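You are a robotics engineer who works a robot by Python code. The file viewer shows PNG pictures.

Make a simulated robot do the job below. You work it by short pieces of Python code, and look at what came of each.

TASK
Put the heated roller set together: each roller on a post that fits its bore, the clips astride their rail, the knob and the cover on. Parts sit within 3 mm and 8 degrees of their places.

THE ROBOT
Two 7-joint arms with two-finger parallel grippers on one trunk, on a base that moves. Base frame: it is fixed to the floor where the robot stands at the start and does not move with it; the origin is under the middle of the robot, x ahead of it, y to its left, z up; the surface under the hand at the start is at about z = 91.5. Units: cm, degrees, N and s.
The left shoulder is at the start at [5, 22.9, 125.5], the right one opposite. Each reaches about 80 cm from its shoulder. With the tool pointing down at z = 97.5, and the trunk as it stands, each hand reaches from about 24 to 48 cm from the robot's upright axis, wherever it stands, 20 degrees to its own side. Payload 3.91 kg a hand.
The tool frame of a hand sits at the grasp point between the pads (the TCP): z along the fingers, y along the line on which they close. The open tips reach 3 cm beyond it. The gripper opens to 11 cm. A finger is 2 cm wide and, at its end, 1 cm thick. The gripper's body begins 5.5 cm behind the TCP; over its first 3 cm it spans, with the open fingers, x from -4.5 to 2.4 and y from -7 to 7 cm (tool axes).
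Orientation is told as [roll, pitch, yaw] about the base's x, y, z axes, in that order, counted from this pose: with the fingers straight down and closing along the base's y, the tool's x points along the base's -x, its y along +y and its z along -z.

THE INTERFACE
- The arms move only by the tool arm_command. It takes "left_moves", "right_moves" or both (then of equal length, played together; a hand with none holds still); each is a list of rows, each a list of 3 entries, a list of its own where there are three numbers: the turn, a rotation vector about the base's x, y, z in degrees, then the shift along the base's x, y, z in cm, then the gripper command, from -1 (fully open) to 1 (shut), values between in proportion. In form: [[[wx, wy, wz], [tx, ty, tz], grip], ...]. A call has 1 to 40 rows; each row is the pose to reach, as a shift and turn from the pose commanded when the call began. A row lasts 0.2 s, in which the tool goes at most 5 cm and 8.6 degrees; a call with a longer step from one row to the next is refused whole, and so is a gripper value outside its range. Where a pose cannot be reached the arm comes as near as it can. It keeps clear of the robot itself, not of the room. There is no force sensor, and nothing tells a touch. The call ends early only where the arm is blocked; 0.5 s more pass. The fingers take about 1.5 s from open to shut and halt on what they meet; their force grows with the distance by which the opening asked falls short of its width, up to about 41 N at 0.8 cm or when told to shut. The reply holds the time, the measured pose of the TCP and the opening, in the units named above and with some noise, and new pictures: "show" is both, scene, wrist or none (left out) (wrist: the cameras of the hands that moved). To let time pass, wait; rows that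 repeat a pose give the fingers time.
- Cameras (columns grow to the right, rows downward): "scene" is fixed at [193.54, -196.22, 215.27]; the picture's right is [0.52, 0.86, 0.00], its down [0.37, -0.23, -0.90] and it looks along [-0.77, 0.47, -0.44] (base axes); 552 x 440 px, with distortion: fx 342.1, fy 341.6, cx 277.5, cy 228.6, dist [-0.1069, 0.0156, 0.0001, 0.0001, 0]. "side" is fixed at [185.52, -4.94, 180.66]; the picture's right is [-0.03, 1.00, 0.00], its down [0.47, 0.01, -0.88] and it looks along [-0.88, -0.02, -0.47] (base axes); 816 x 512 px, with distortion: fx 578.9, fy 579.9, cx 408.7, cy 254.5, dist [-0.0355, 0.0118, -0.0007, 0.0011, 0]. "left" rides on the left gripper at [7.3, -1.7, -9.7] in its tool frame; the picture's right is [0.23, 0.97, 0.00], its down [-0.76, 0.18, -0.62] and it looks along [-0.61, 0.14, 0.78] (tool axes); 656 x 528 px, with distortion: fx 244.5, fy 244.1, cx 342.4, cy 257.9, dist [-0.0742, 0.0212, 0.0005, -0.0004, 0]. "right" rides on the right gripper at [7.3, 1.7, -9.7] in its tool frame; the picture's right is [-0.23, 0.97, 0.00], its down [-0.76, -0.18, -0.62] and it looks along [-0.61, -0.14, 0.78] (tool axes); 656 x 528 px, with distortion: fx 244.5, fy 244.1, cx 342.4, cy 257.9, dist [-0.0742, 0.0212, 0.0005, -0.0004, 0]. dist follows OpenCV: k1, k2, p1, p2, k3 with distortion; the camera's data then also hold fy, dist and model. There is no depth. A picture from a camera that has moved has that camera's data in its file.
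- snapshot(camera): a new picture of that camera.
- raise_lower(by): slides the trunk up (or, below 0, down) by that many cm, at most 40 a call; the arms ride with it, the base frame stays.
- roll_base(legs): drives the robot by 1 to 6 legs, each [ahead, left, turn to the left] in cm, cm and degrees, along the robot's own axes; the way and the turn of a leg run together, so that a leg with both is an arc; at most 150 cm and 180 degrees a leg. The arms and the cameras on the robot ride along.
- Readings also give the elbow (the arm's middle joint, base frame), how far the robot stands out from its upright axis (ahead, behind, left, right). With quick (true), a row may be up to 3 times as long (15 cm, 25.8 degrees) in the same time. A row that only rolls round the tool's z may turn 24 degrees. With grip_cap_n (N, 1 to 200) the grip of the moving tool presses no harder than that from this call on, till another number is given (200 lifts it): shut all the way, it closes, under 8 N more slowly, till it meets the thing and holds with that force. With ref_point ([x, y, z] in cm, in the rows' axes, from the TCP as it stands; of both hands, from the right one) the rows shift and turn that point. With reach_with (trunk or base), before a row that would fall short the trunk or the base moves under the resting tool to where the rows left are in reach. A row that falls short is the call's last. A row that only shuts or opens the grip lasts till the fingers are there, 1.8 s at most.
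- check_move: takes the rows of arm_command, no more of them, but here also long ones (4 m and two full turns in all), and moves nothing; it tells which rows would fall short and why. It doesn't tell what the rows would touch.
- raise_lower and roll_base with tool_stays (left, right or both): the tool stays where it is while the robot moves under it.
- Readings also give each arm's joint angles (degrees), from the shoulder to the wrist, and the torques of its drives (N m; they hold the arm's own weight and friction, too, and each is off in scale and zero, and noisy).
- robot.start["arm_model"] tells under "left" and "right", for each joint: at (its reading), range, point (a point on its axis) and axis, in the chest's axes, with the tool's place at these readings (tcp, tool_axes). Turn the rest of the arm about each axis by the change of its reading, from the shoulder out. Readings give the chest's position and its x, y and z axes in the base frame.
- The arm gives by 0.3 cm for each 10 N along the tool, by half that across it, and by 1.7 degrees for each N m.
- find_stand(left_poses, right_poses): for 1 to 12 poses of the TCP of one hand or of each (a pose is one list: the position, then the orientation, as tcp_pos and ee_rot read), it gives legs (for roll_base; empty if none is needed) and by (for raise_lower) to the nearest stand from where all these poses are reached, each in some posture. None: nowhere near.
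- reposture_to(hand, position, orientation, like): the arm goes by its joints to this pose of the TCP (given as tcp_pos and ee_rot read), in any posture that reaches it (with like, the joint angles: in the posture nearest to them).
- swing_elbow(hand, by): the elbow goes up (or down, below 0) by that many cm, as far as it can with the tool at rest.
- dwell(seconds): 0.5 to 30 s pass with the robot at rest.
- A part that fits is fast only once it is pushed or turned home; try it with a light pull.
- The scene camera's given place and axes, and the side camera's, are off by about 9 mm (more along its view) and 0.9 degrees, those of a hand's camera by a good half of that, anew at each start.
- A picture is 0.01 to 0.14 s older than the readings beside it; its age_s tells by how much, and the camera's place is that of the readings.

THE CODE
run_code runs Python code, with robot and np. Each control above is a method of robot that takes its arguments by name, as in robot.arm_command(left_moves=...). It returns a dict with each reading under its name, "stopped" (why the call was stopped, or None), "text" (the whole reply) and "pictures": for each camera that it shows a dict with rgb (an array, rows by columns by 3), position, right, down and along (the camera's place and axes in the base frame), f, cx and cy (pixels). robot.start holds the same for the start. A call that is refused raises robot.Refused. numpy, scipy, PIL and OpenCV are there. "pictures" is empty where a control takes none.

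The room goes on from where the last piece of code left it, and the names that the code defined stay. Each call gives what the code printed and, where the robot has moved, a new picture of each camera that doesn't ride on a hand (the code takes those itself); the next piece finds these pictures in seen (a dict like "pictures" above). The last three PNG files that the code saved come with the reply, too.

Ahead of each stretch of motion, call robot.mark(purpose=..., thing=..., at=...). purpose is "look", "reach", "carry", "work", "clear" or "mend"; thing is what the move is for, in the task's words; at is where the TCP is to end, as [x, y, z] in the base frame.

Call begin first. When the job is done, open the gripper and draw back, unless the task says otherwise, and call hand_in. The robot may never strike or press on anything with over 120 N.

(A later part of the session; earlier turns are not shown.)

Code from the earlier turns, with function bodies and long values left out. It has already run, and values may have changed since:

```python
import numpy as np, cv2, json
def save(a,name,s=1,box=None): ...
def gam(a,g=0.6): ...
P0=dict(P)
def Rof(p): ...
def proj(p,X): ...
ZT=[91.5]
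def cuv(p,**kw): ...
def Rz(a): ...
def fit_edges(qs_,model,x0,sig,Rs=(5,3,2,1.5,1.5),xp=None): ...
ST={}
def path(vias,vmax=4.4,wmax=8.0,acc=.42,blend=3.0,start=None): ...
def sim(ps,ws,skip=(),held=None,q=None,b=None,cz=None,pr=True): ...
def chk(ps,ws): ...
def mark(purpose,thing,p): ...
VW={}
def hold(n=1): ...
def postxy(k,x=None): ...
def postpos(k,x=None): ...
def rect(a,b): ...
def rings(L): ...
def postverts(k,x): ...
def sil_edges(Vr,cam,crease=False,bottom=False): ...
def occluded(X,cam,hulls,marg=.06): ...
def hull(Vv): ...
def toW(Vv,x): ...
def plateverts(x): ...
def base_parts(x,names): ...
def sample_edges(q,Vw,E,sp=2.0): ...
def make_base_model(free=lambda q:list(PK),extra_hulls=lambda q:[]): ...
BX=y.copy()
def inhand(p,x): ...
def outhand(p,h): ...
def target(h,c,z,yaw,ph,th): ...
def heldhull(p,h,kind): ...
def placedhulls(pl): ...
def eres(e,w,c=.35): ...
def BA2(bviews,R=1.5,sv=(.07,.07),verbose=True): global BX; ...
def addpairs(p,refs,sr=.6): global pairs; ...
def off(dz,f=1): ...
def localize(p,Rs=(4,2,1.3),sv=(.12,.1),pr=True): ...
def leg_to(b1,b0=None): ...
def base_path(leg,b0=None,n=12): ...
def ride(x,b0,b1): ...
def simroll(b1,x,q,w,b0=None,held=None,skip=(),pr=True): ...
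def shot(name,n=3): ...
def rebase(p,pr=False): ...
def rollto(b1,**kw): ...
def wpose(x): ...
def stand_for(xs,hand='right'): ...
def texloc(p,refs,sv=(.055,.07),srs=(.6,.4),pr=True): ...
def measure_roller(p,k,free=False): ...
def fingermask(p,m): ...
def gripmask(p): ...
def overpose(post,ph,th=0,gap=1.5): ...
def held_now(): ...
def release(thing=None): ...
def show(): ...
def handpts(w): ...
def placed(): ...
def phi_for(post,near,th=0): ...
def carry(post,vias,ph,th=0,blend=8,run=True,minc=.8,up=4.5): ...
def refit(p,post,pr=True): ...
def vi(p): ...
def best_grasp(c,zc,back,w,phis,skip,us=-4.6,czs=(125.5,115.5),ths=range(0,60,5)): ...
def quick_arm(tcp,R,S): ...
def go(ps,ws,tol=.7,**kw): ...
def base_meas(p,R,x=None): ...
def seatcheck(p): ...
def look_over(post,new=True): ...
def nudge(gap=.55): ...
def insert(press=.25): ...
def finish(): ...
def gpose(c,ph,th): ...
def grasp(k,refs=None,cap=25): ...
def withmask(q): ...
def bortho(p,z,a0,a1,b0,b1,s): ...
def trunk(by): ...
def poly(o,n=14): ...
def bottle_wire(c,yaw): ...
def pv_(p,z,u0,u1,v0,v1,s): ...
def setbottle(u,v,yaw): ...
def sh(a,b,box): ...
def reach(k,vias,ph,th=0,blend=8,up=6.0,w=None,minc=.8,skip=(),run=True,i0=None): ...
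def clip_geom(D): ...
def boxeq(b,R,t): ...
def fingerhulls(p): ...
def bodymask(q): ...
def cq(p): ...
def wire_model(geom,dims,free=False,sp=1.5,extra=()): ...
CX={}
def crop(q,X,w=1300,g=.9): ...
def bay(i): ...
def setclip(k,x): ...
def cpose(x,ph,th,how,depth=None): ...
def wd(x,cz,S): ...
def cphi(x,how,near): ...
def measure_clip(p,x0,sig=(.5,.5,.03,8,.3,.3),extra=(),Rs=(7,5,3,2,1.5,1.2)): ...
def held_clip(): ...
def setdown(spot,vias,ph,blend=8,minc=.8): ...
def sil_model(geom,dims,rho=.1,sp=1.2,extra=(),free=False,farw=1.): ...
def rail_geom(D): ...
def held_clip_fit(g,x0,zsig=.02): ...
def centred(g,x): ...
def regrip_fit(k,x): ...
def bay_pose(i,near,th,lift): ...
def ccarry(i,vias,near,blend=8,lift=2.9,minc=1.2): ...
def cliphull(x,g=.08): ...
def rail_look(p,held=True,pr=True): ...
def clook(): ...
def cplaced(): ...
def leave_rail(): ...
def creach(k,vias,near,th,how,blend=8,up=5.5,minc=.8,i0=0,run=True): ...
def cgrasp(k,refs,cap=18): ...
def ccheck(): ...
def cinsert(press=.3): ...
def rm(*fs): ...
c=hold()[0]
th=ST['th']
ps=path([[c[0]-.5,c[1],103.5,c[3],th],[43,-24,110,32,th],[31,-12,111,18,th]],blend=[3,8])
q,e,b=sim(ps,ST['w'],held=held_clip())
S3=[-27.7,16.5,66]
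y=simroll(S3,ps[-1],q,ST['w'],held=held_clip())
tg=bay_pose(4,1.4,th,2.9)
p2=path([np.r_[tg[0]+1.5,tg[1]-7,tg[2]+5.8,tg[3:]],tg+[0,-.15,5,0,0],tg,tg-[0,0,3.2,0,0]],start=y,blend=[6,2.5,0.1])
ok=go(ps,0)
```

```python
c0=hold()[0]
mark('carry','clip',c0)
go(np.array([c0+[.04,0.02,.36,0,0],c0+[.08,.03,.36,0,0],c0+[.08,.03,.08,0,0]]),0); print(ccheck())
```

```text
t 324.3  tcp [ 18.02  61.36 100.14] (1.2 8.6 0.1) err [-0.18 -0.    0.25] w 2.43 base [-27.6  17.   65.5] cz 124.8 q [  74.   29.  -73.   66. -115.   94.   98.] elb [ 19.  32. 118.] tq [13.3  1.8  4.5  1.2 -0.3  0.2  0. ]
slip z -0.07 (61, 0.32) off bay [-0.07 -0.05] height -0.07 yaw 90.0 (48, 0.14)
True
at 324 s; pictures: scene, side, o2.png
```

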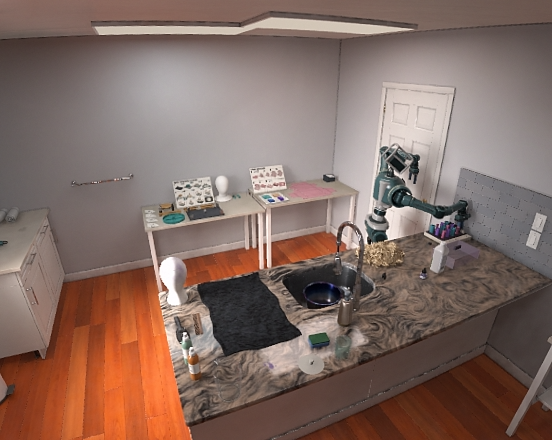

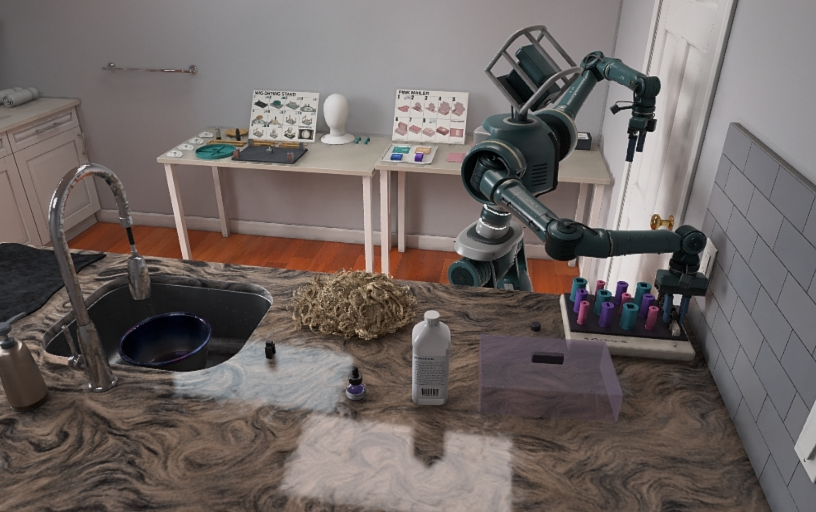

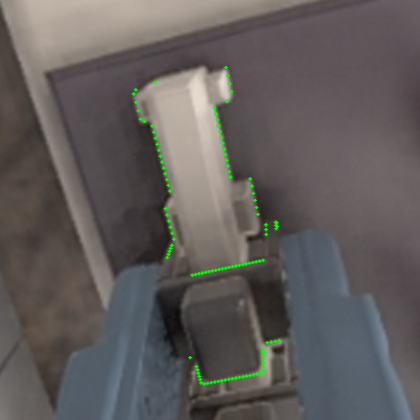

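```python
cplaced()
c=hold()[0]
v1=leave_rail()+[[23,38,110,18,4],[23,21,110,50,0]]
ps=path(v1,blend=[2.5,5,8]); ws=np.interp(np.arange(len(ps)),[5,10],[ST['wo'],4.8])
q,e,b=sim(ps,ws); print(chk(ps,ws)[:200])
for S4 in ([-27.7,-3.5,66],[-27.7,-1.5,64],[-27.7,-6,66]):
    y=simroll(S4,ps[-1],q,4.8)
    x=CX['c2']; ph=cphi(x,'across',80); g=cpose(x,ph,0,'across'); end=g+[0,0,5.5,0,0]
    p2=path([[31,-16,110,66,0],[40,-33,107,83,0],end,g],start=y,blend=[8,6,.1]); sim(p2,4.8,q=q,b=np.array(S4))
```

```text
sim n 13 err 0.0 q [ 69. 113. -65. 130. -81.  89.  34.] elbow [ 18.  -9. 129.] [(0.3, 'c3', 0), (0.6, 'wall', 0), (1.0, 'c1', 0), (1.1, 'rail', 0), (2.0, 'pink1', 0)]
every row is in reach
roll: body u max -6.4 left arm v max 64.7 hand ends [ 22.9   0.9 110.   50.5   0. ] [(9.4, 'wig'), (9.9, 'cover'), (14.3, 'knob'), (14.6, 'pink4')]
sim n 14 err 0.01 q [  94.  123. -112.   53.  -81.   74.  -91.] elbow [ 14. -33. 123.] [(1.2, 'c2', 13), (1.3, 'table', 13), (3.2, 'wig', 6), (14.1, 'bottle', 2), (15.7, 'dropper', 13)]
roll: body u max -6.3 left arm v max 64.7 hand ends [ 23.    1.2 110.   48.5   0. ] [(9.6, 'wig'), (9.8, 'cover'), (14.3, 'knob'), (14.6, 'pink4')]
sim n 14 err 0.01 q [  95.  120. -114.   49.  -79.   74.  -94.] elbow [ 14. -32. 123.] [(1.2, 'c2', 13), (1.3, 'table', 13), (3.2, 'wig', 6), (14.0, 'bottle', 2), (15.7, 'dropper', 13)]
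roll: body u max -6.4 left arm v max 64.7 hand ends [ 22.9  -1.6 110.   50.5   0. ] [(7.4, 'wig'), (9.9, 'cover'), (14.3, 'knob'), (14.6, 'pink4')]
sim n 13 err 0.01 q [  92.  123. -112.   59.  -80.   72.  -86.] elbow [ 14. -36. 124.] [(1.2, 'c2', 12), (1.3, 'table', 12), (3.1, 'wig', 5), (14.5, 'bottle', 2), (15.7, 'dropper', 12)]
at 324 s; pictures: scene, side
```

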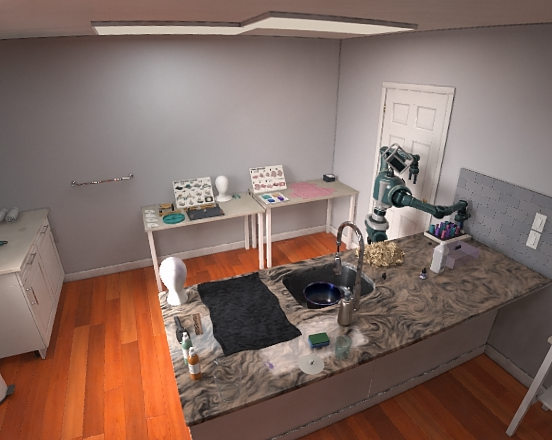

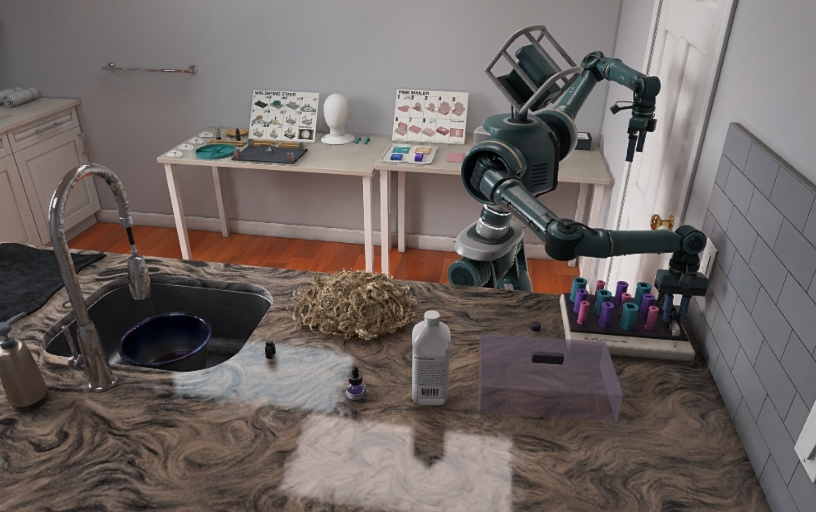

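```python
release('clip')
v1=leave_rail()+[[23,38,110,18,4],[23,21,110.5,50,0]]
ps=path(v1,blend=[2.5,5,8]); ws=np.interp(np.arange(len(ps)),[5,10],[ST['wo'],4.8])
mark('reach','clip',cpose(CX['c2'],87,0,'across'))
if go(ps,ws):
    shot('pass1'); rollto([-27.7,-3.5,66])
    print(creach('c2',[[32,-16,111,66,0],[41,-33,107.5,83,0]],80,0,'across',blend=[8,6]))
    save(VW['pass1']['rgb'],'o0.png',1.2); save(VW['c2_pre']['rgb'],'o1.png',1.2)
```

```text
t 325.0  tcp [18.08 61.37 99.91] (1.1 8.6 0.2) err [-0.12  0.01 -0.13] w 3.24 base [-27.6  17.   65.5] cz 124.9 q [  74.   29.  -73.   66. -115.   94.   99.] elb [ 19.  31. 118.] tq [16.3  1.3  5.8  1.9 -0.1  0.   0. ]
t 327.9  tcp [ 22.79  20.71 110.46] (49.9 -0.1 0.2) err [-0.21 -0.29 -0.04] w 4.82 base [-27.6  17.   65.5] cz 125.0 q [ 69. 114. -65. 131. -80.  89.  35.] elb [ 18.  -9. 130.] tq [ 2.   4.   5.8 -0.7  0.   0.   0.1]
t 329.8  tcp [ 22.97   0.49 110.46] (50.3 -0.1 0.3) err [0. 0. 0.] w 4.82 base [-27.5  -3.5  66. ] cz 125.0 q [ 69. 113. -65. 130. -80.  90.  35.] elb [ 18. -29. 129.] tq [ 1.4  4.5  5.7 -0.3  0.  -0.1  0. ]
sim n 13 err 0.0 q [  87.  125. -101.   57.  -81.   80.  -90.] elbow [ 13. -34. 125.] [(3.2, 'c2', 12), (4.3, 'wig', 6), (6.8, 'table', 12), (14.0, 'bottle', 3), (16.5, 'dropper', 6)]
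t 332.9  tcp [ 42.33 -37.29 101.38] (86.3 0.0 0.5) err [-0.16  0.07  0.02] w 4.82 base [-27.5  -3.6  66. ] cz 125.3 q [  88.  126. -102.   59.  -82.   79.  -88.] elb [ 13. -34. 126.] tq [-4.4  2.2  5.7 -0.6 -0.  -0.1  0.1]
True
at 333 s; pictures: scene, side, o0.png, o1.png
```

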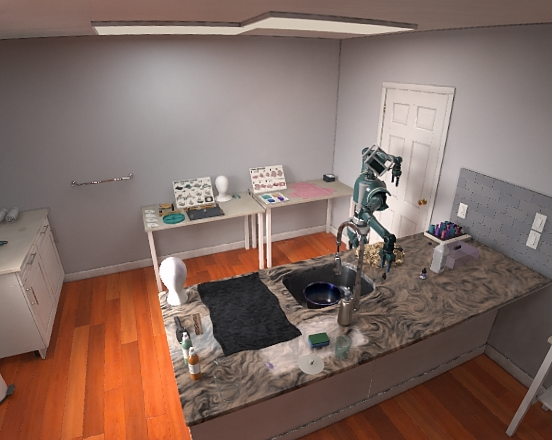

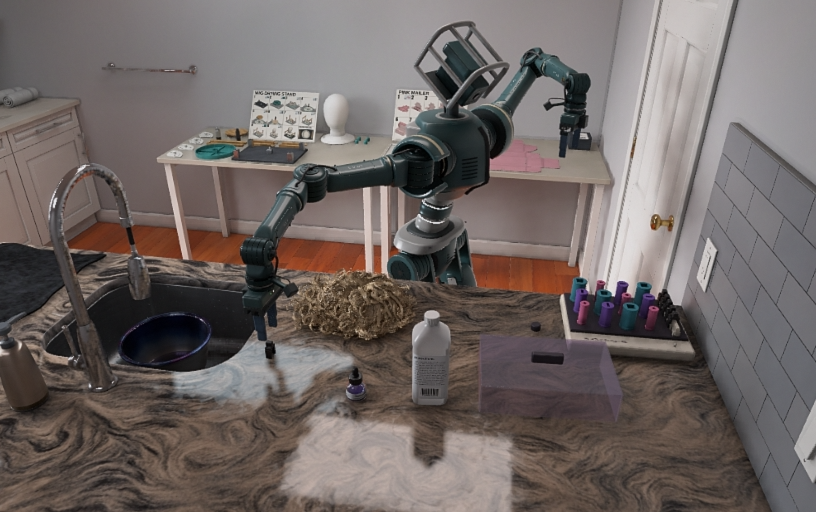

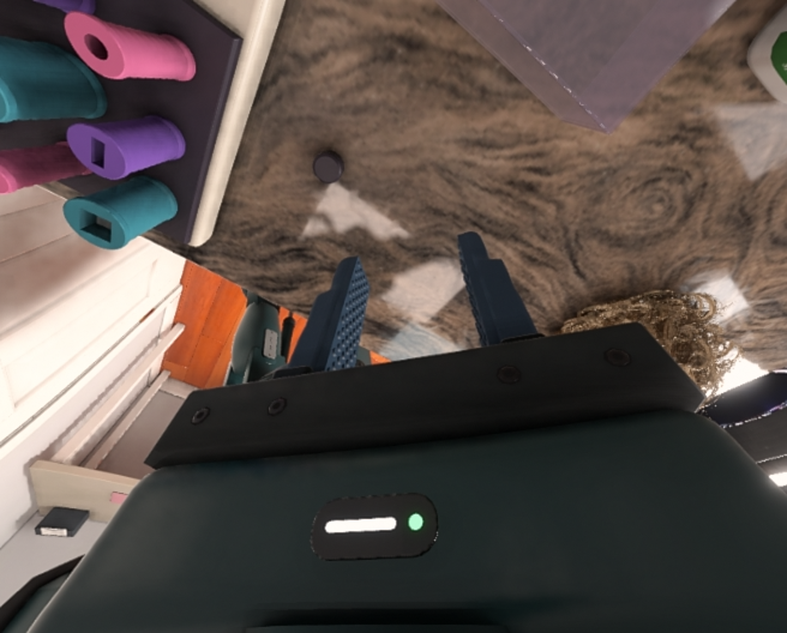

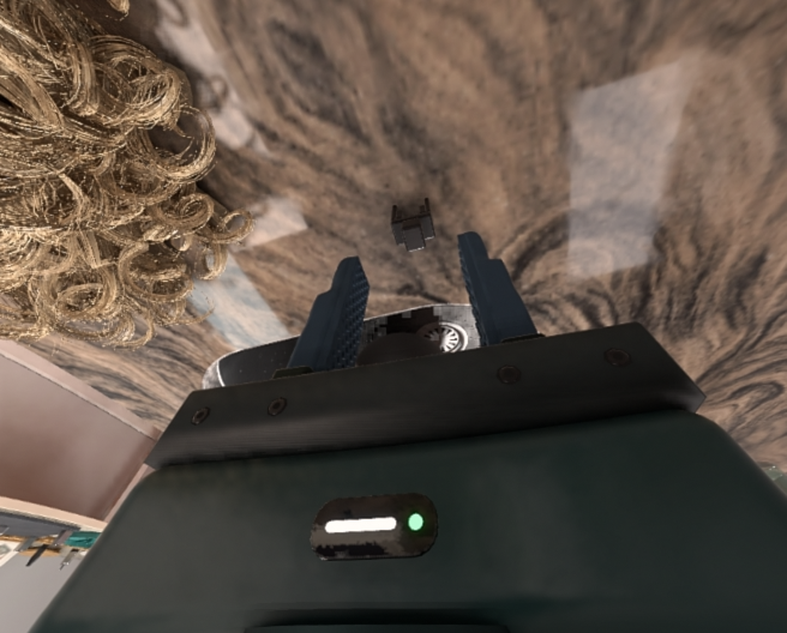

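```python
print(cgrasp('c2',[P0['side'],VW['c3_pre'],VW['pink3_pre'],VW['pur3_pre']]))
```

```text
tex [-0.05  0.02  0.02] sd [0.01 0.01 0.01] 328 0.46
clip [ 42.52 -37.39  91.46  -3.3    0.01   0.01] (109, 0.34)
t 335.5  tcp [ 42.39 -37.35  95.9 ] (86.3 -0.1 0.4) err [-0.14  0.05  0.04] w 2.47 base [-27.5  -3.6  66. ] cz 125.3 q [  94.  123. -113.   54.  -80.   72.  -90.] elb [ 14. -33. 124.] tq [-4.7 -0.5  5.2 -0.3  0.1  0.  -0.1]
tex [ 0.09 -0.02 -0.02] sd [0.01 0.01 0.01] 272 0.68
held [ 42.64 -37.34  91.45  -3.62   0.     0.  ] (77, 0.32) [0.013 0.02  4.455]
True
at 336 s; pictures: scene, side, o0.png
```

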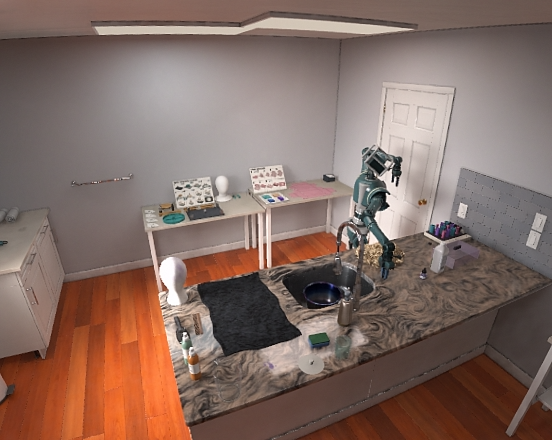

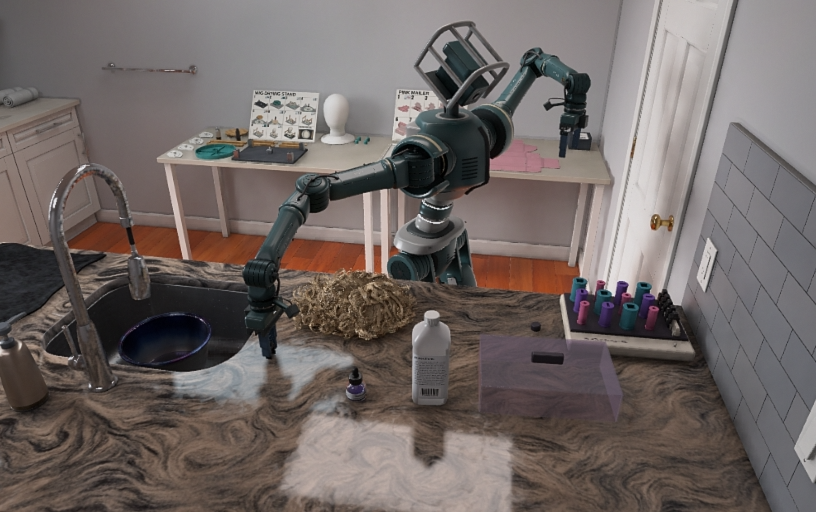

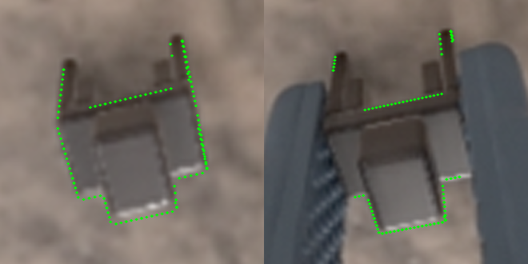

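```python
c=hold()[0]; th=ST['th']
ps=path([[c[0],c[1],104,c[3],th],[38,-24,112,68,th],[32,-6,112,36,th],[31,5,112,14,th]],blend=[3,8,8])
q,e,b=sim(ps,ST['w'],held=held_clip()); print(chk(ps,0))
S3=[-27.7,16.3,66]
y=simroll(S3,ps[-1],q,ST['w'],held=held_clip())
tg=bay_pose(5,1.4,th,2.9)
p2=path([np.r_[tg[0]+1.5,tg[1]-7,tg[2]+5.8,tg[3:]],tg+[0,-.15,5,0,0],tg,tg-[0,0,3.2,0,0]],start=y,blend=[6,2.5,0.1]); sim(p2,ST['w'],held=held_clip(),q=q,b=np.array(S3)); print(tg)
```

```text
sim n 15 err 0.0 q [ 60. 101. -54. 110. -83.  94.  63.] elbow [ 22. -24. 128.] [(1.6, 'table', 0), (6.9, 'wig', 8), (9.7, 'bottle', 13), (11.6, 'cover', 14), (16.0, 'dropper', 7)]
every row is in reach
roll: body u max -6.3 left arm v max 63.9 hand ends [ 30.8  24.9 112.   14.    0. ] [(8.4, 'cover'), (9.7, 'bottle'), (14.4, 'base'), (15.3, 'pink4')]
sim n 13 err 0.02 q [  71.   26.  -61.   52. -116.   95.   85.] elbow [ 17.  32. 117.] [(-0.7, 'rail', 12), (-0.3, 'base', 12), (0.9, 'c3', 12), (1.2, 'wall', 10), (2.1, 'pink1', 11)]
[ 21.27551126  61.37959561 103.07136484   1.37611642   0.        ]
at 336 s; pictures: scene, side
```

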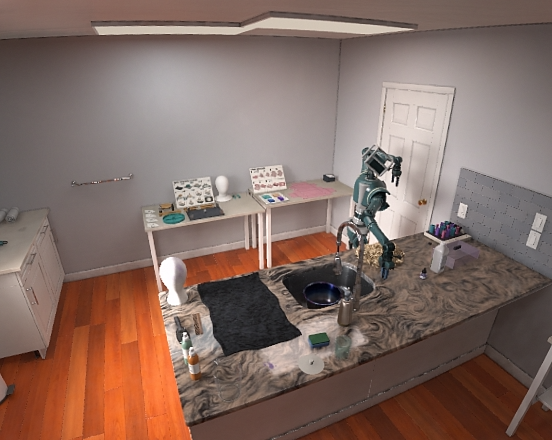

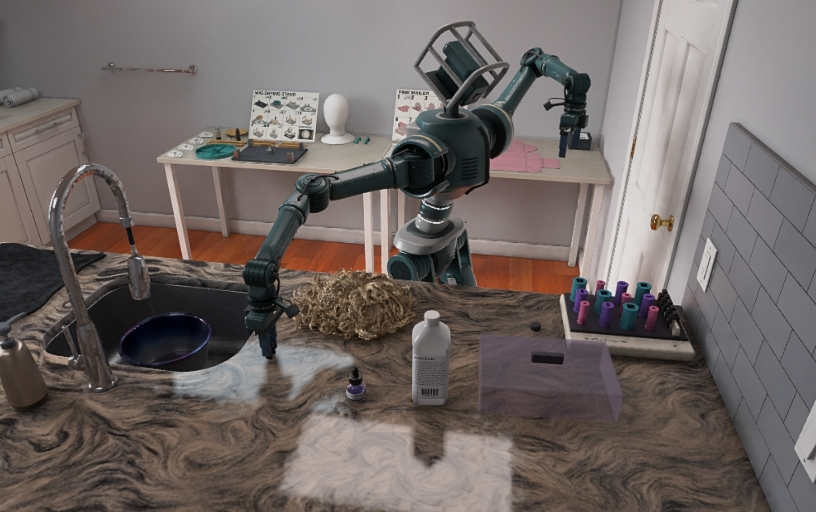

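```python
mark('carry','clip',tg-[0,0,2.9,0,0])
if go(ps,0):
    shot('pass2'); rollto(S3); shot('pass3'); save(VW['pass3']['rgb'],'o0.png',1.2)
    print(ccarry(5,[],1.4))
    print(clook())
```

```text
t 338.9  tcp [ 30.97   5.09 112.01] (13.8 -0.3 0.4) err [-0.03  0.09  0.01] w 2.47 base [-27.5  -3.6  66. ] cz 125.1 q [ 62. 100. -55. 110. -83.  96.  63.] elb [ 23. -24. 128.] tq [ 4.6  6.   7.2 -0.5  0.   0.  -0.1]
t 340.9  tcp [ 30.66  24.76 111.93] (14.2 -0.2 0.4) err [0. 0. 0.] w 2.47 base [-28.3  15.6  66.2] cz 125.2 q [ 62. 100. -55. 110. -83.  96.  63.] elb [ 22.  -4. 128.] tq [ 4.9  6.5  6.7 -0.3 -0.   0.1  0. ]
sim n 13 err 0.02 q [  75.   26.  -61.   49. -115.   98.   84.] elbow [ 17.  32. 119.] [(0.5, 'rail', 12), (1.1, 'c3', 12), (1.2, 'wall', 11), (2.4, 'pink1', 12), (2.9, 'base', 12)]
at seat [(0.79, 'rail'), (0.95, 'c3'), (1.21, 'wall'), (1.73, 'pink1')]
t 343.9  tcp [ 21.28  61.58 103.01] (1.2 -0.2 0.2) err [ 0.01  0.2  -0.06] w 2.47 base [-28.3  15.7  66.2] cz 125.5 q [  76.   27.  -65.   51. -111.   97.   86.] elb [ 18.  32. 120.] tq [16.1  1.1  5.   2.2  0.1 -0.  -0. ]
True
loc [ 0.017 -0.087  0.097 -0.069 -0.031  0.004] sd [0.025 0.03  0.026] 303 0.23
rail [0.097 0.001 0.    0.017] [0.026 0.021 0.039 0.146] (23, 0.15)
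slip [ 0.01 -0.02 -0.  ] (78, 0.23)
shift [0.103 0.001] turn 0.25 lift 2.94 tilt [0.08 0.13]
True
at 344 s; pictures: scene, side, o0.png, o1.png
```

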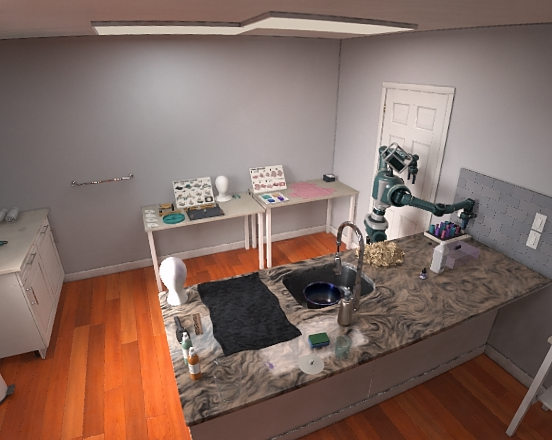

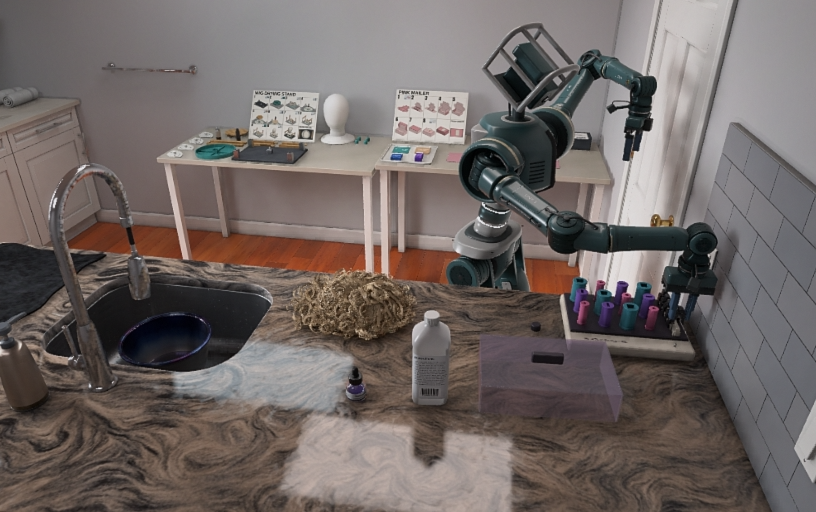

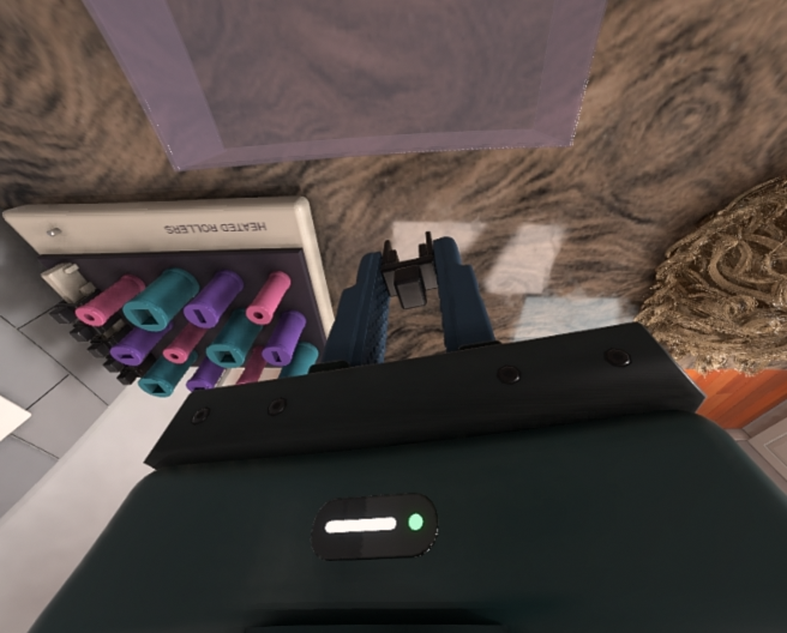

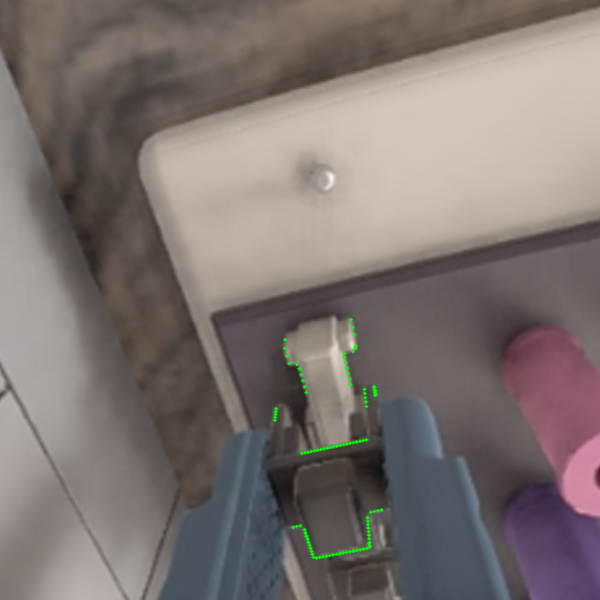

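```python
ST['d']=ST['d']+[.19,0]
print(cinsert(press=.28))
```

```text
t 345.5  tcp [ 21.46  61.4  100.06] (1.2 -0.2 0.2) err [ 0.03 -0.01  0.17] w 2.47 base [-28.3  15.7  66.2] cz 125.5 q [  74.   26.  -66.   50. -112.   93.   85.] elb [ 17.  32. 118.] tq [14.3  1.2  3.8  2.6  0.  -0.1  0.1]
slip z 0.01 (78, 0.27) off bay [ 0.13 -0.04] height -0.03 yaw 89.8 (3, 0.13)
True
at 346 s; pictures: scene, side, o2.png
```

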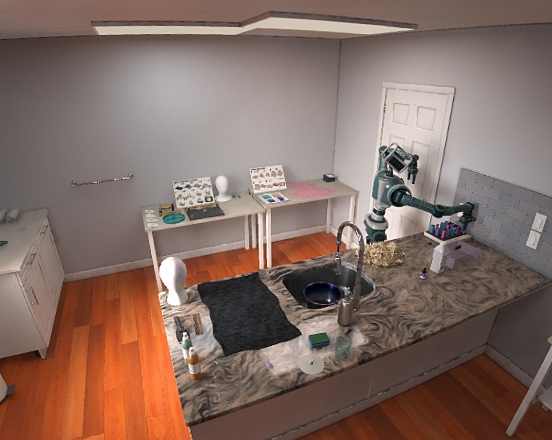

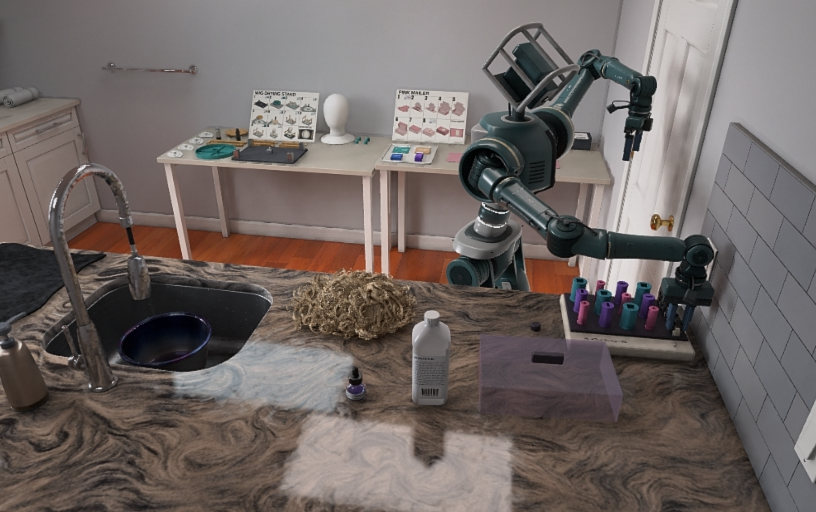

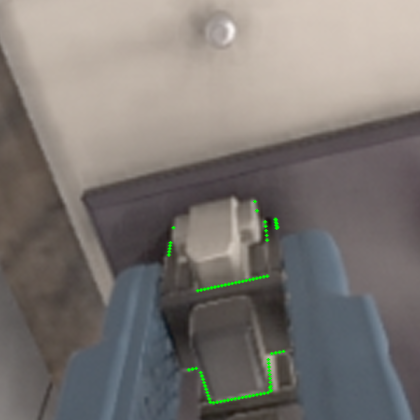

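```python
def crop(q,X,half,size=260,g=.8,label=None):
    a=proj(q,np.array([X]))[0]; d=np.linalg.norm(np.array(X)-q['position']); 
    # virtual pinhole camera aimed at X, up = world z where possible
    z=(np.array(X)-q['position'])/d; up=np.array([0,0,1.]) if abs(z[2])<.97 else np.array([1.,0,0]); r=np.cross(z,up); r/=np.linalg.norm(r); dn=np.cross(z,r)
    t=(np.arange(size)+.5)/size*2*half-half; A,B=np.meshgrid(t,t); Pn=np.array(X)+A.reshape(-1,1)*r+B.reshape(-1,1)*dn
    uv=proj(q,Pn).astype(np.float32).reshape(size,size,2); im=gam(cv2.remap(q.get('f32',q['rgb']).astype(np.float32),uv[...,0],uv[...,1],cv2.INTER_CUBIC).clip(0,255),g).copy()
    if label: cv2.putText(im,'%s d%.0f el%.0f'%(label,d,np.degrees(np.arcsin(-z[2]))),(2,12),0,.4,(255,255,0),1)
    def to(Y):
        Y=np.atleast_2d(Y)-q['position']; Y=Y/(Y@z)[:,None]*d; return np.c_[(Y@r+half)/(2*half)*size-.5,(Y@dn+half)/(2*half)*size-.5]
    return im,to
def visible(q,X):
    a=proj(q,np.array([X]))[0]; Yc=(np.array(X)-q['position'])@Rof(q).T
    if Yc[2]<=0 or not(8<a[0]<648 and 8<a[1]<520) or np.hypot(*Yc[:2])>2*Yc[2]: return False
    return a[1]<325-(a[0]-160)*.153 or a[0]<110
def grid(ims,n):
    ims=list(ims); 
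    while len(ims)%n: ims.append(np.zeros_like(ims[0]))
    return np.vstack([np.hstack(ims[i:i+n]) for i in range(0,len(ims),n)])
SP=np.array([26,60.8,95.3])
L=[(np.linalg.norm(cuv(p)['position']-SP),k) for k,p in VW.items() if visible(cuv(p),SP)]
L.sort(); print(L)
save(grid([crop(cuv(VW[k]),SP,1.8,220,label=k)[0] for d,k in L[:24]],6),'o0.png')
KN=np.array([19.7,28.1,92.2])
L2=[(np.linalg.norm(cuv(p)['position']-KN),k) for k,p in VW.items() if visible(cuv(p),KN)]
L2.sort(); print(L2)
save(grid([crop(cuv(VW[k]),KN,2.2,220,g=.55,label=k)[0] for d,k in L2[:24]],6),'o1.png')
```

```text
[(np.float64(15.122622783728103), 'c2_home'), (np.float64(15.9150370145669), 'c3_home'), (np.float64(16.55868066901853), 'pink1_home'), (np.float64(18.017905965328563), 'c2_over'), (np.float64(18.021859646891436), 'c1_over'), (np.float64(19.03745961338885), 'c3_over'), (np.float64(21.30405211339883), 'pur1_home'), (np.float64(22.706909139546514), 'pink1_over'), (np.float64(23.657324811891716), 'teal2_home'), (np.float64(26.171841134147204), 'pur1_over'), (np.float64(27.034186478818953), 'pur3_over'), (np.float64(27.23358029875901), 'pur4_home'), (np.float64(27.92928242828027), 'teal3_over'), (np.float64(28.75346789021417), 'teal2_over'), (np.float64(30.46979276644902), 'teal4_over'), (np.float64(31.639300721778017), 'pur4_over'), (np.float64(46.3003650748959), 'pass3'), (np.float64(49.66487201879448), 'pur4_grip'), (np.float64(51.16307904337634), 'pur4_pre'), (np.float64(71.78246566425904), 'teal3_pre')]
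[(np.float64(18.070009252006447), 'c4_down'), (np.float64(19.03731665201711), 'c4_grip'), (np.float64(23.270332603267743), 'c4_pre'), (np.float64(26.23788372286376), 'pink4_home'), (np.float64(26.400475532478268), 'pur2_home'), (np.float64(27.58094063064327), 'teal1_home'), (np.float64(29.49929935471938), 'pur2_in'), (np.float64(29.813530361986047), 'pass1'), (np.float64(30.275405413817268), 'pink1_pre'), (np.float64(31.2706309462472), 'pur2_over'), (np.float64(31.48526185404825), 'pink4_over'), (np.float64(31.829360686633485), 'teal1_over'), (np.float64(34.81627642495739), 'pur4_over'), (np.float64(35.15607126394412), 'pass3'), (np.float64(35.44293643281164), 'pink3_over'), (np.float64(35.96713596070635), 'base1'), (np.float64(41.98836333436491), 'pass2'), (np.float64(58.39005325421105), 'pink3_grip'), (np.float64(60.18022909668458), 'pink3_pre')]
at 346 s; pictures: o0.png, o1.png
```

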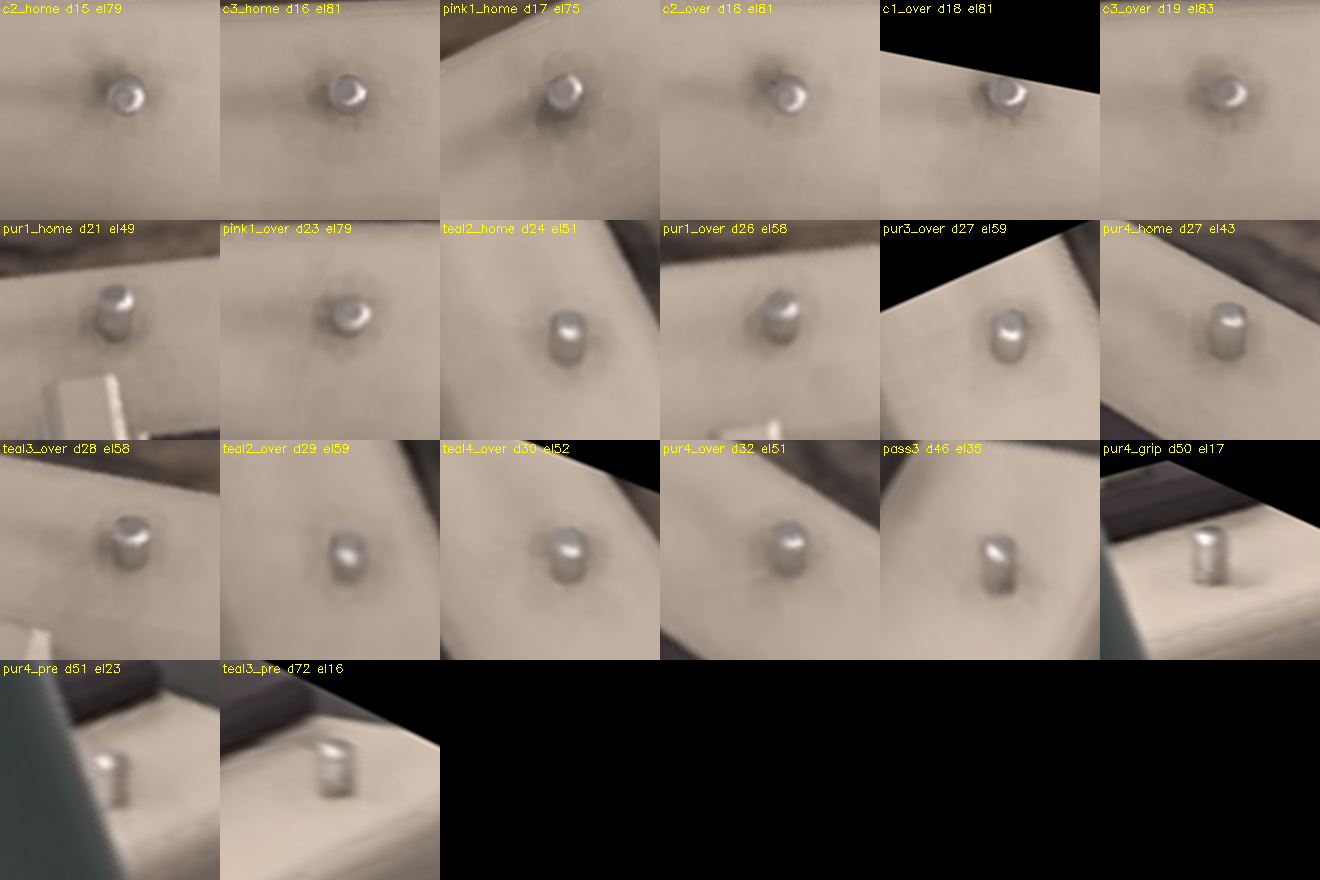

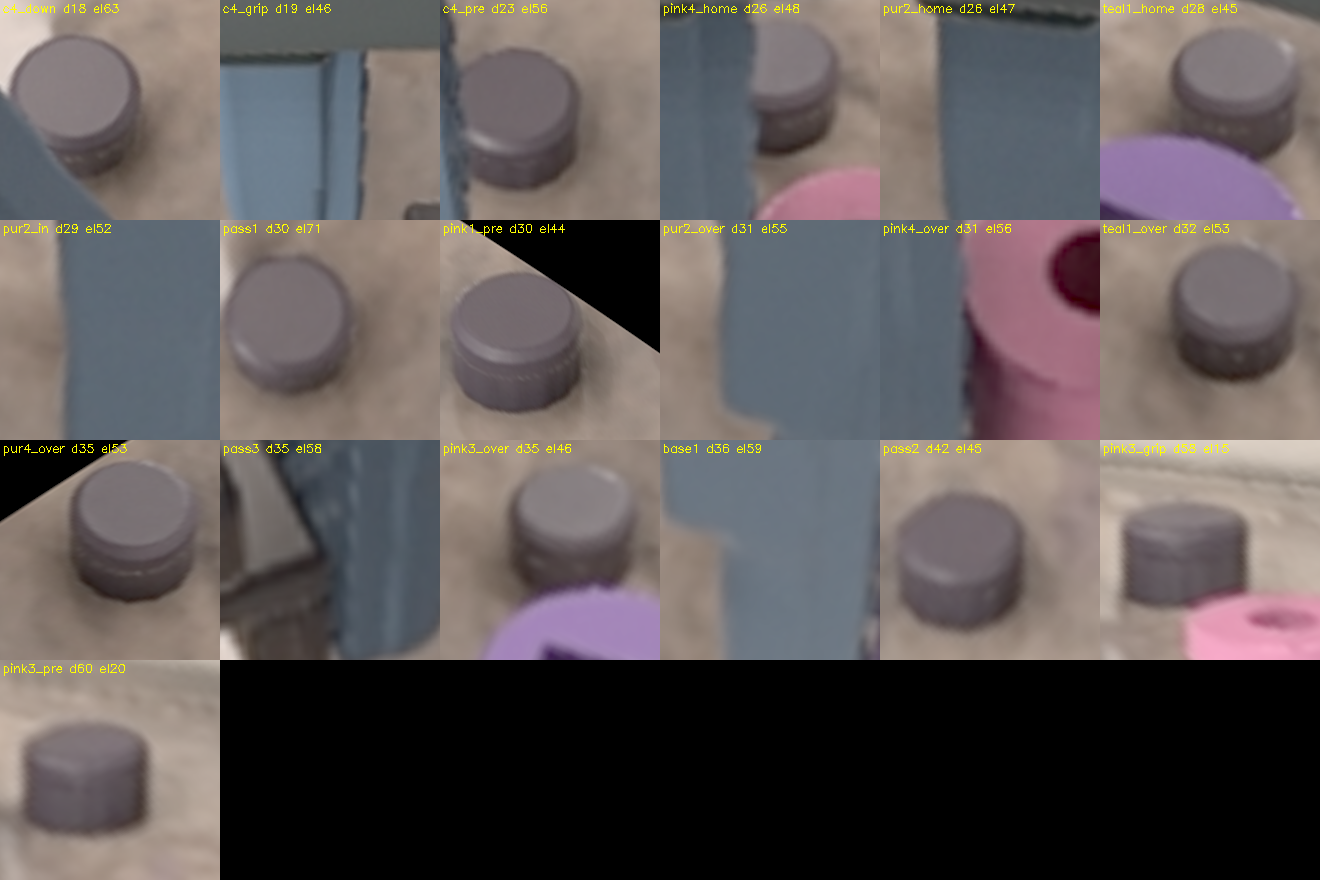

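```python
def cyl_model(rho,dims=None,extra=(),n=36,bw=1.,ns=5):
    """x = u,v,z0,(r,h) ; silhouette of an upright cylinder with a rounded top edge"""
    cache={}
    def pts(x,q,sel=None):
        r,h=(x[3],x[4]) if dims is None else dims; cam=q['position']; d=cam[:2]-x[:2]; D=np.linalg.norm(d); a0=np.arctan2(d[1],d[0]); half=np.arccos(min(1,r/D))
        X=[];T=[];w=[]
        if sel is None: sel=(half>.15,int(np.clip((h-rho)*D/np.linalg.norm(cam-x[:3])**2*244/1.3,0,ns)))
        for al in np.linspace(half+.1,2*np.pi-half-.1,n):
            er=np.array([np.cos(a0+al),np.sin(a0+al),0]); c=x[:3]+er*(r-rho)+[0,0,h-rho]; a=er@(c-cam)+rho*.7; b=cam[2]-c[2]; be=np.arctan2(a,b); nn=np.cos(be)*er+[0,0,np.sin(be)]
            X.append(c+rho*nn); T.append(np.cross(nn,c-cam)); w.append(1.)
        if sel[0]:
            for al in np.linspace(-half+.1,half-.1,n//2+4):
                er=np.array([np.cos(a0+al),np.sin(a0+al),0]); X.append(x[:3]+er*r); T.append(np.cross([0,0,1],er)); w.append(bw)
            for s in(-1,1):
                er=np.array([np.cos(a0+s*half),np.sin(a0+s*half),0])
                for z in (np.arange(sel[1])+.5)/max(sel[1],1)*(h-rho): X.append(x[:3]+er*r+[0,0,z]); T.append([0,0,1.]); w.append(1.)
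        T=np.array(T,float); return np.array(X),T/np.linalg.norm(T,axis=1)[:,None],np.array(w),sel
    def model(x,q,xv):
        key=(id(q),xv.tobytes())
        if key not in cache:
            X,T,w,sel=pts(xv,q); H=list(q.get('fh',[]))+list(extra); cache[key]=(~occluded(X,q['position'],H,.05) if H else np.ones(len(X),bool),sel)
        ok,sel=cache[key]; X,T,w,_=pts(x,q,sel); return X[ok],T[ok],w[ok]
    return model
def showfit(q,m,x,X0,half,size=220,g=.6,label=None):
    im,to=crop(q,X0,half,size,g,label)
    for p in to(m(x,q,x)[0]): cv2.circle(im,(int(p[0]*16),int(p[1]*16)),14,(0,255,0),-1,cv2.LINE_AA,4)
    return im
for k in ['pass1','pass2','pass3']:
    p=VW[k]; p['dv']=np.zeros(6); texloc(p,[P0['side'],VW['c4_pre'],VW['pink1_pre']]); 
ks=['c4_down','c4_pre','pass1','pink1_pre','teal1_over','pur4_over','pass2','pink3_pre']; qs=[cq(VW[k]) for k in ks]
m=cyl_model(.2)
x0=np.array([19.9,28.6,ZT[0],1.28,1.6]); 
X_=[]
for k,q in zip(ks,qs):
    y,sd,e=fit_edges(q,m,x0,[.5,.5,.001,.2,.3],Rs=(6,4,2,1.5)); X_.append(y); print(k,y.round(3),sd.round(3),e)
save(grid([showfit(q,m,y,y[:3]+[0,0,.8],2.0,300,label=k) for k,q,y in zip(ks,qs,X_)],4),'o0.png')
```

```text
tex [0.09 0.03 0.05] sd [0.02 0.02 0.01] 511 0.33
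tex [ 0.03 -0.1   0.09] sd [0.02 0.02 0.01] 669 0.3
tex [-0.    0.02  0.11] sd [0.02 0.02 0.01] 364 0.26
c4_down [19.806 27.363 91.453  1.417  1.593] [0.097 0.027 0.001 0.043 0.216] (35, 0.44)
c4_pre [19.689 27.879 91.453  1.2    1.445] [0.05  0.029 0.001 0.028 0.108] (35, 0.71)
pass1 [19.69  28.54  91.453  1.343  1.616] [0.062 0.052 0.001 0.052 0.28 ] (22, 0.63)
pink1_pre [19.534 27.409 91.453  1.241  1.61 ] [0.018 0.012 0.001 0.013 0.034] (46, 0.13)
teal1_over [19.479 27.587 91.453  1.163  1.723] [0.023 0.034 0.001 0.024 0.08 ] (64, 0.21)
pur4_over [19.888 28.228 91.453  1.35   1.614] [0.046 0.085 0.001 0.048 0.183] (10, 0.22)
pass2 [19.468 27.441 91.453  1.275  1.514] [0.024 0.027 0.001 0.017 0.053] (66, 0.08)
pink3_pre [19.507 27.417 91.453  1.25   1.556] [0.03  0.048 0.001 0.021 0.03 ] (64, 0.07)
at 346 s; pictures: o0.png
```

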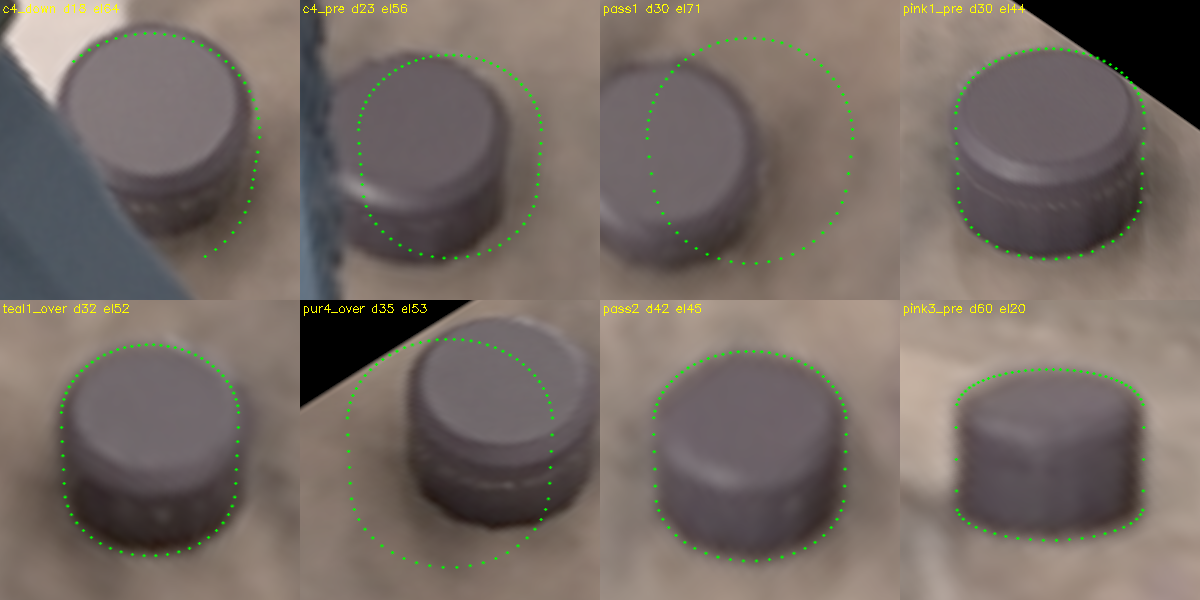

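```python
x0=np.array([19.5,27.42,ZT[0],1.25,1.6]); X_=[]
for k,q in zip(ks,qs):
    y,sd,e=fit_edges(q,m,x0,[.2,.2,.001,.1,.05],Rs=(3,2,1.5)); X_.append(y); print(k,y.round(3),sd.round(3),e)
KX,sd,e=fit_edges(qs,m,x0,[.2,.2,.001,.1,.3],Rs=(3,2,1.5)); print('knob',KX.round(3),sd.round(3),e)
save(grid([showfit(q,m,KX,KX[:3]+[0,0,.8],2.0,300,label=k) for k,q,y in zip(ks,qs,X_)],4),'o0.png')
kk=['c2_home','c3_home','pink1_home','c2_over','c3_over','pur1_home','pink1_over','teal2_home','pur1_over','pur3_over','pur4_home','teal3_over','teal2_over','teal4_over','pur4_over','pass3','pur4_grip','teal3_pre']
qq=[cq(VW[k]) for k in kk]; ms=cyl_model(.12,n=16)
SX,sd,e=fit_edges(qq,ms,[26.17,60.53,94.75,.3,.9],[.3,.3,.3,.05,.3],Rs=(3,2,1.5,1.2)); print('spindle',SX.round(3),sd.round(3),e)
save(grid([showfit(q,ms,SX,SX[:3]+[0,0,.45],1.0,220,g=1.2,label=k) for k,q in zip(kk,qq)],6),'o1.png')
```

```text
c4_down [19.5   27.444 91.453  1.278  1.581] [0.021 0.011 0.001 0.014 0.045] (42, 0.13)
c4_pre [19.523 27.428 91.453  1.241  1.588] [0.022 0.014 0.001 0.018 0.044] (47, 0.12)
pass1 [19.491 27.417 91.453  1.281  1.601] [0.014 0.01  0.001 0.009 0.047] (62, 0.1)
pink1_pre [19.496 27.41  91.453  1.273  1.552] [0.015 0.011 0.001 0.01  0.026] (56, 0.17)
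teal1_over [19.478 27.497 91.453  1.253  1.555] [0.014 0.023 0.001 0.014 0.039] (66, 0.15)
pur4_over [19.484 27.475 91.453  1.264  1.563] [0.01  0.017 0.001 0.011 0.033] (58, 0.14)
pass2 [19.487 27.419 91.453  1.261  1.564] [0.02  0.021 0.001 0.014 0.036] (66, 0.09)
pink3_pre [19.517 27.395 91.453  1.245  1.569] [0.026 0.042 0.001 0.018 0.025] (66, 0.06)
knob [19.477 27.436 91.453  1.286  1.506] [0.004 0.004 0.001 0.004 0.008] (457, 0.14)
spindle [26.216 60.537 94.894  0.282  0.379] [0.004 0.004 0.012 0.004 0.019] (408, 0.35)
at 346 s; pictures: o0.png, o1.png
```

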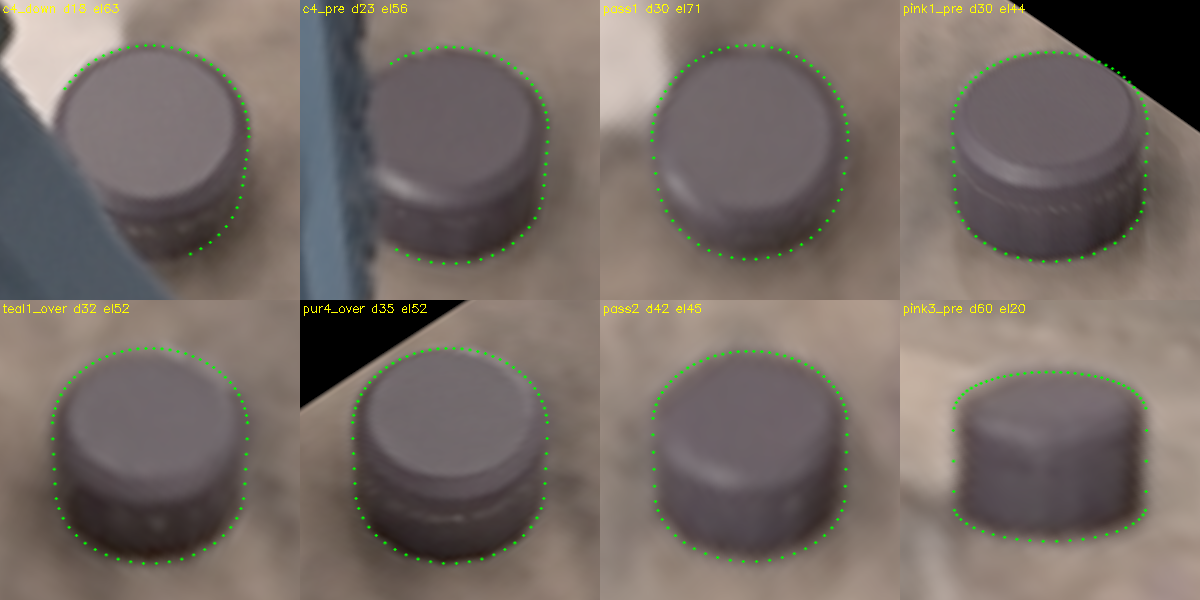

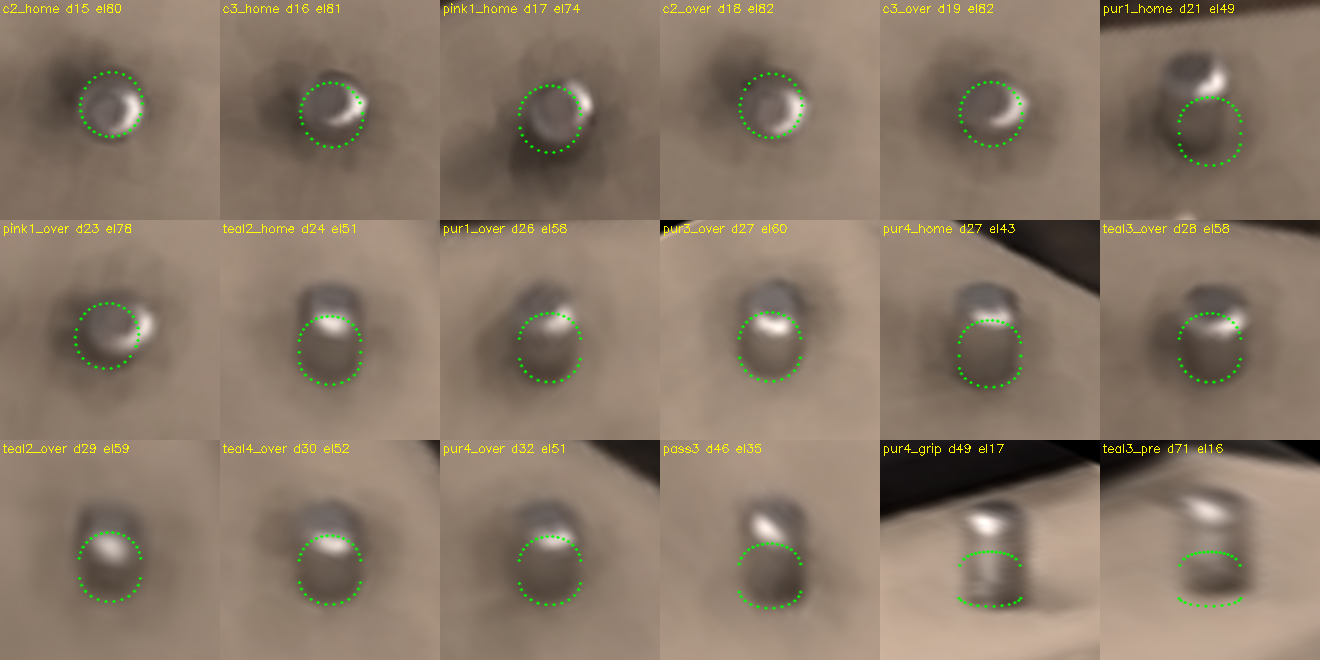

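```python
SX,sd,e=fit_edges(qq,ms,[26.22,60.52,94.9,.3,.9],[.3,.3,.3,.02,.01],Rs=(1.0,.8,.8)); print('spindle',SX.round(3),sd.round(3),e)
save(grid([showfit(q,ms,SX,SX[:3]+[0,0,.45],1.0,220,g=1.2,label=k) for k,q in zip(kk,qq)],6),'o1.png')
print((Rz(-BX[3])[:2,:2]@(SX[:2]-BX[:2])),BX)
```

```text
spindle [26.225 60.543 94.886  0.29   0.893] [0.004 0.004 0.009 0.003 0.009] (425, 0.29)
[ 20.88147744 -13.01480901] [ 15.20749505  38.5421289    1.45619404  95.33225368 100.57102572   5.59826588   5.58937368  -8.97336846   8.98612122  -3.0937475   25.52142681   0.90212297   0.79987785
   0.28297698   0.40193141   0.15239632   0.24239341   0.50102072]
at 346 s; pictures: o1.png
```

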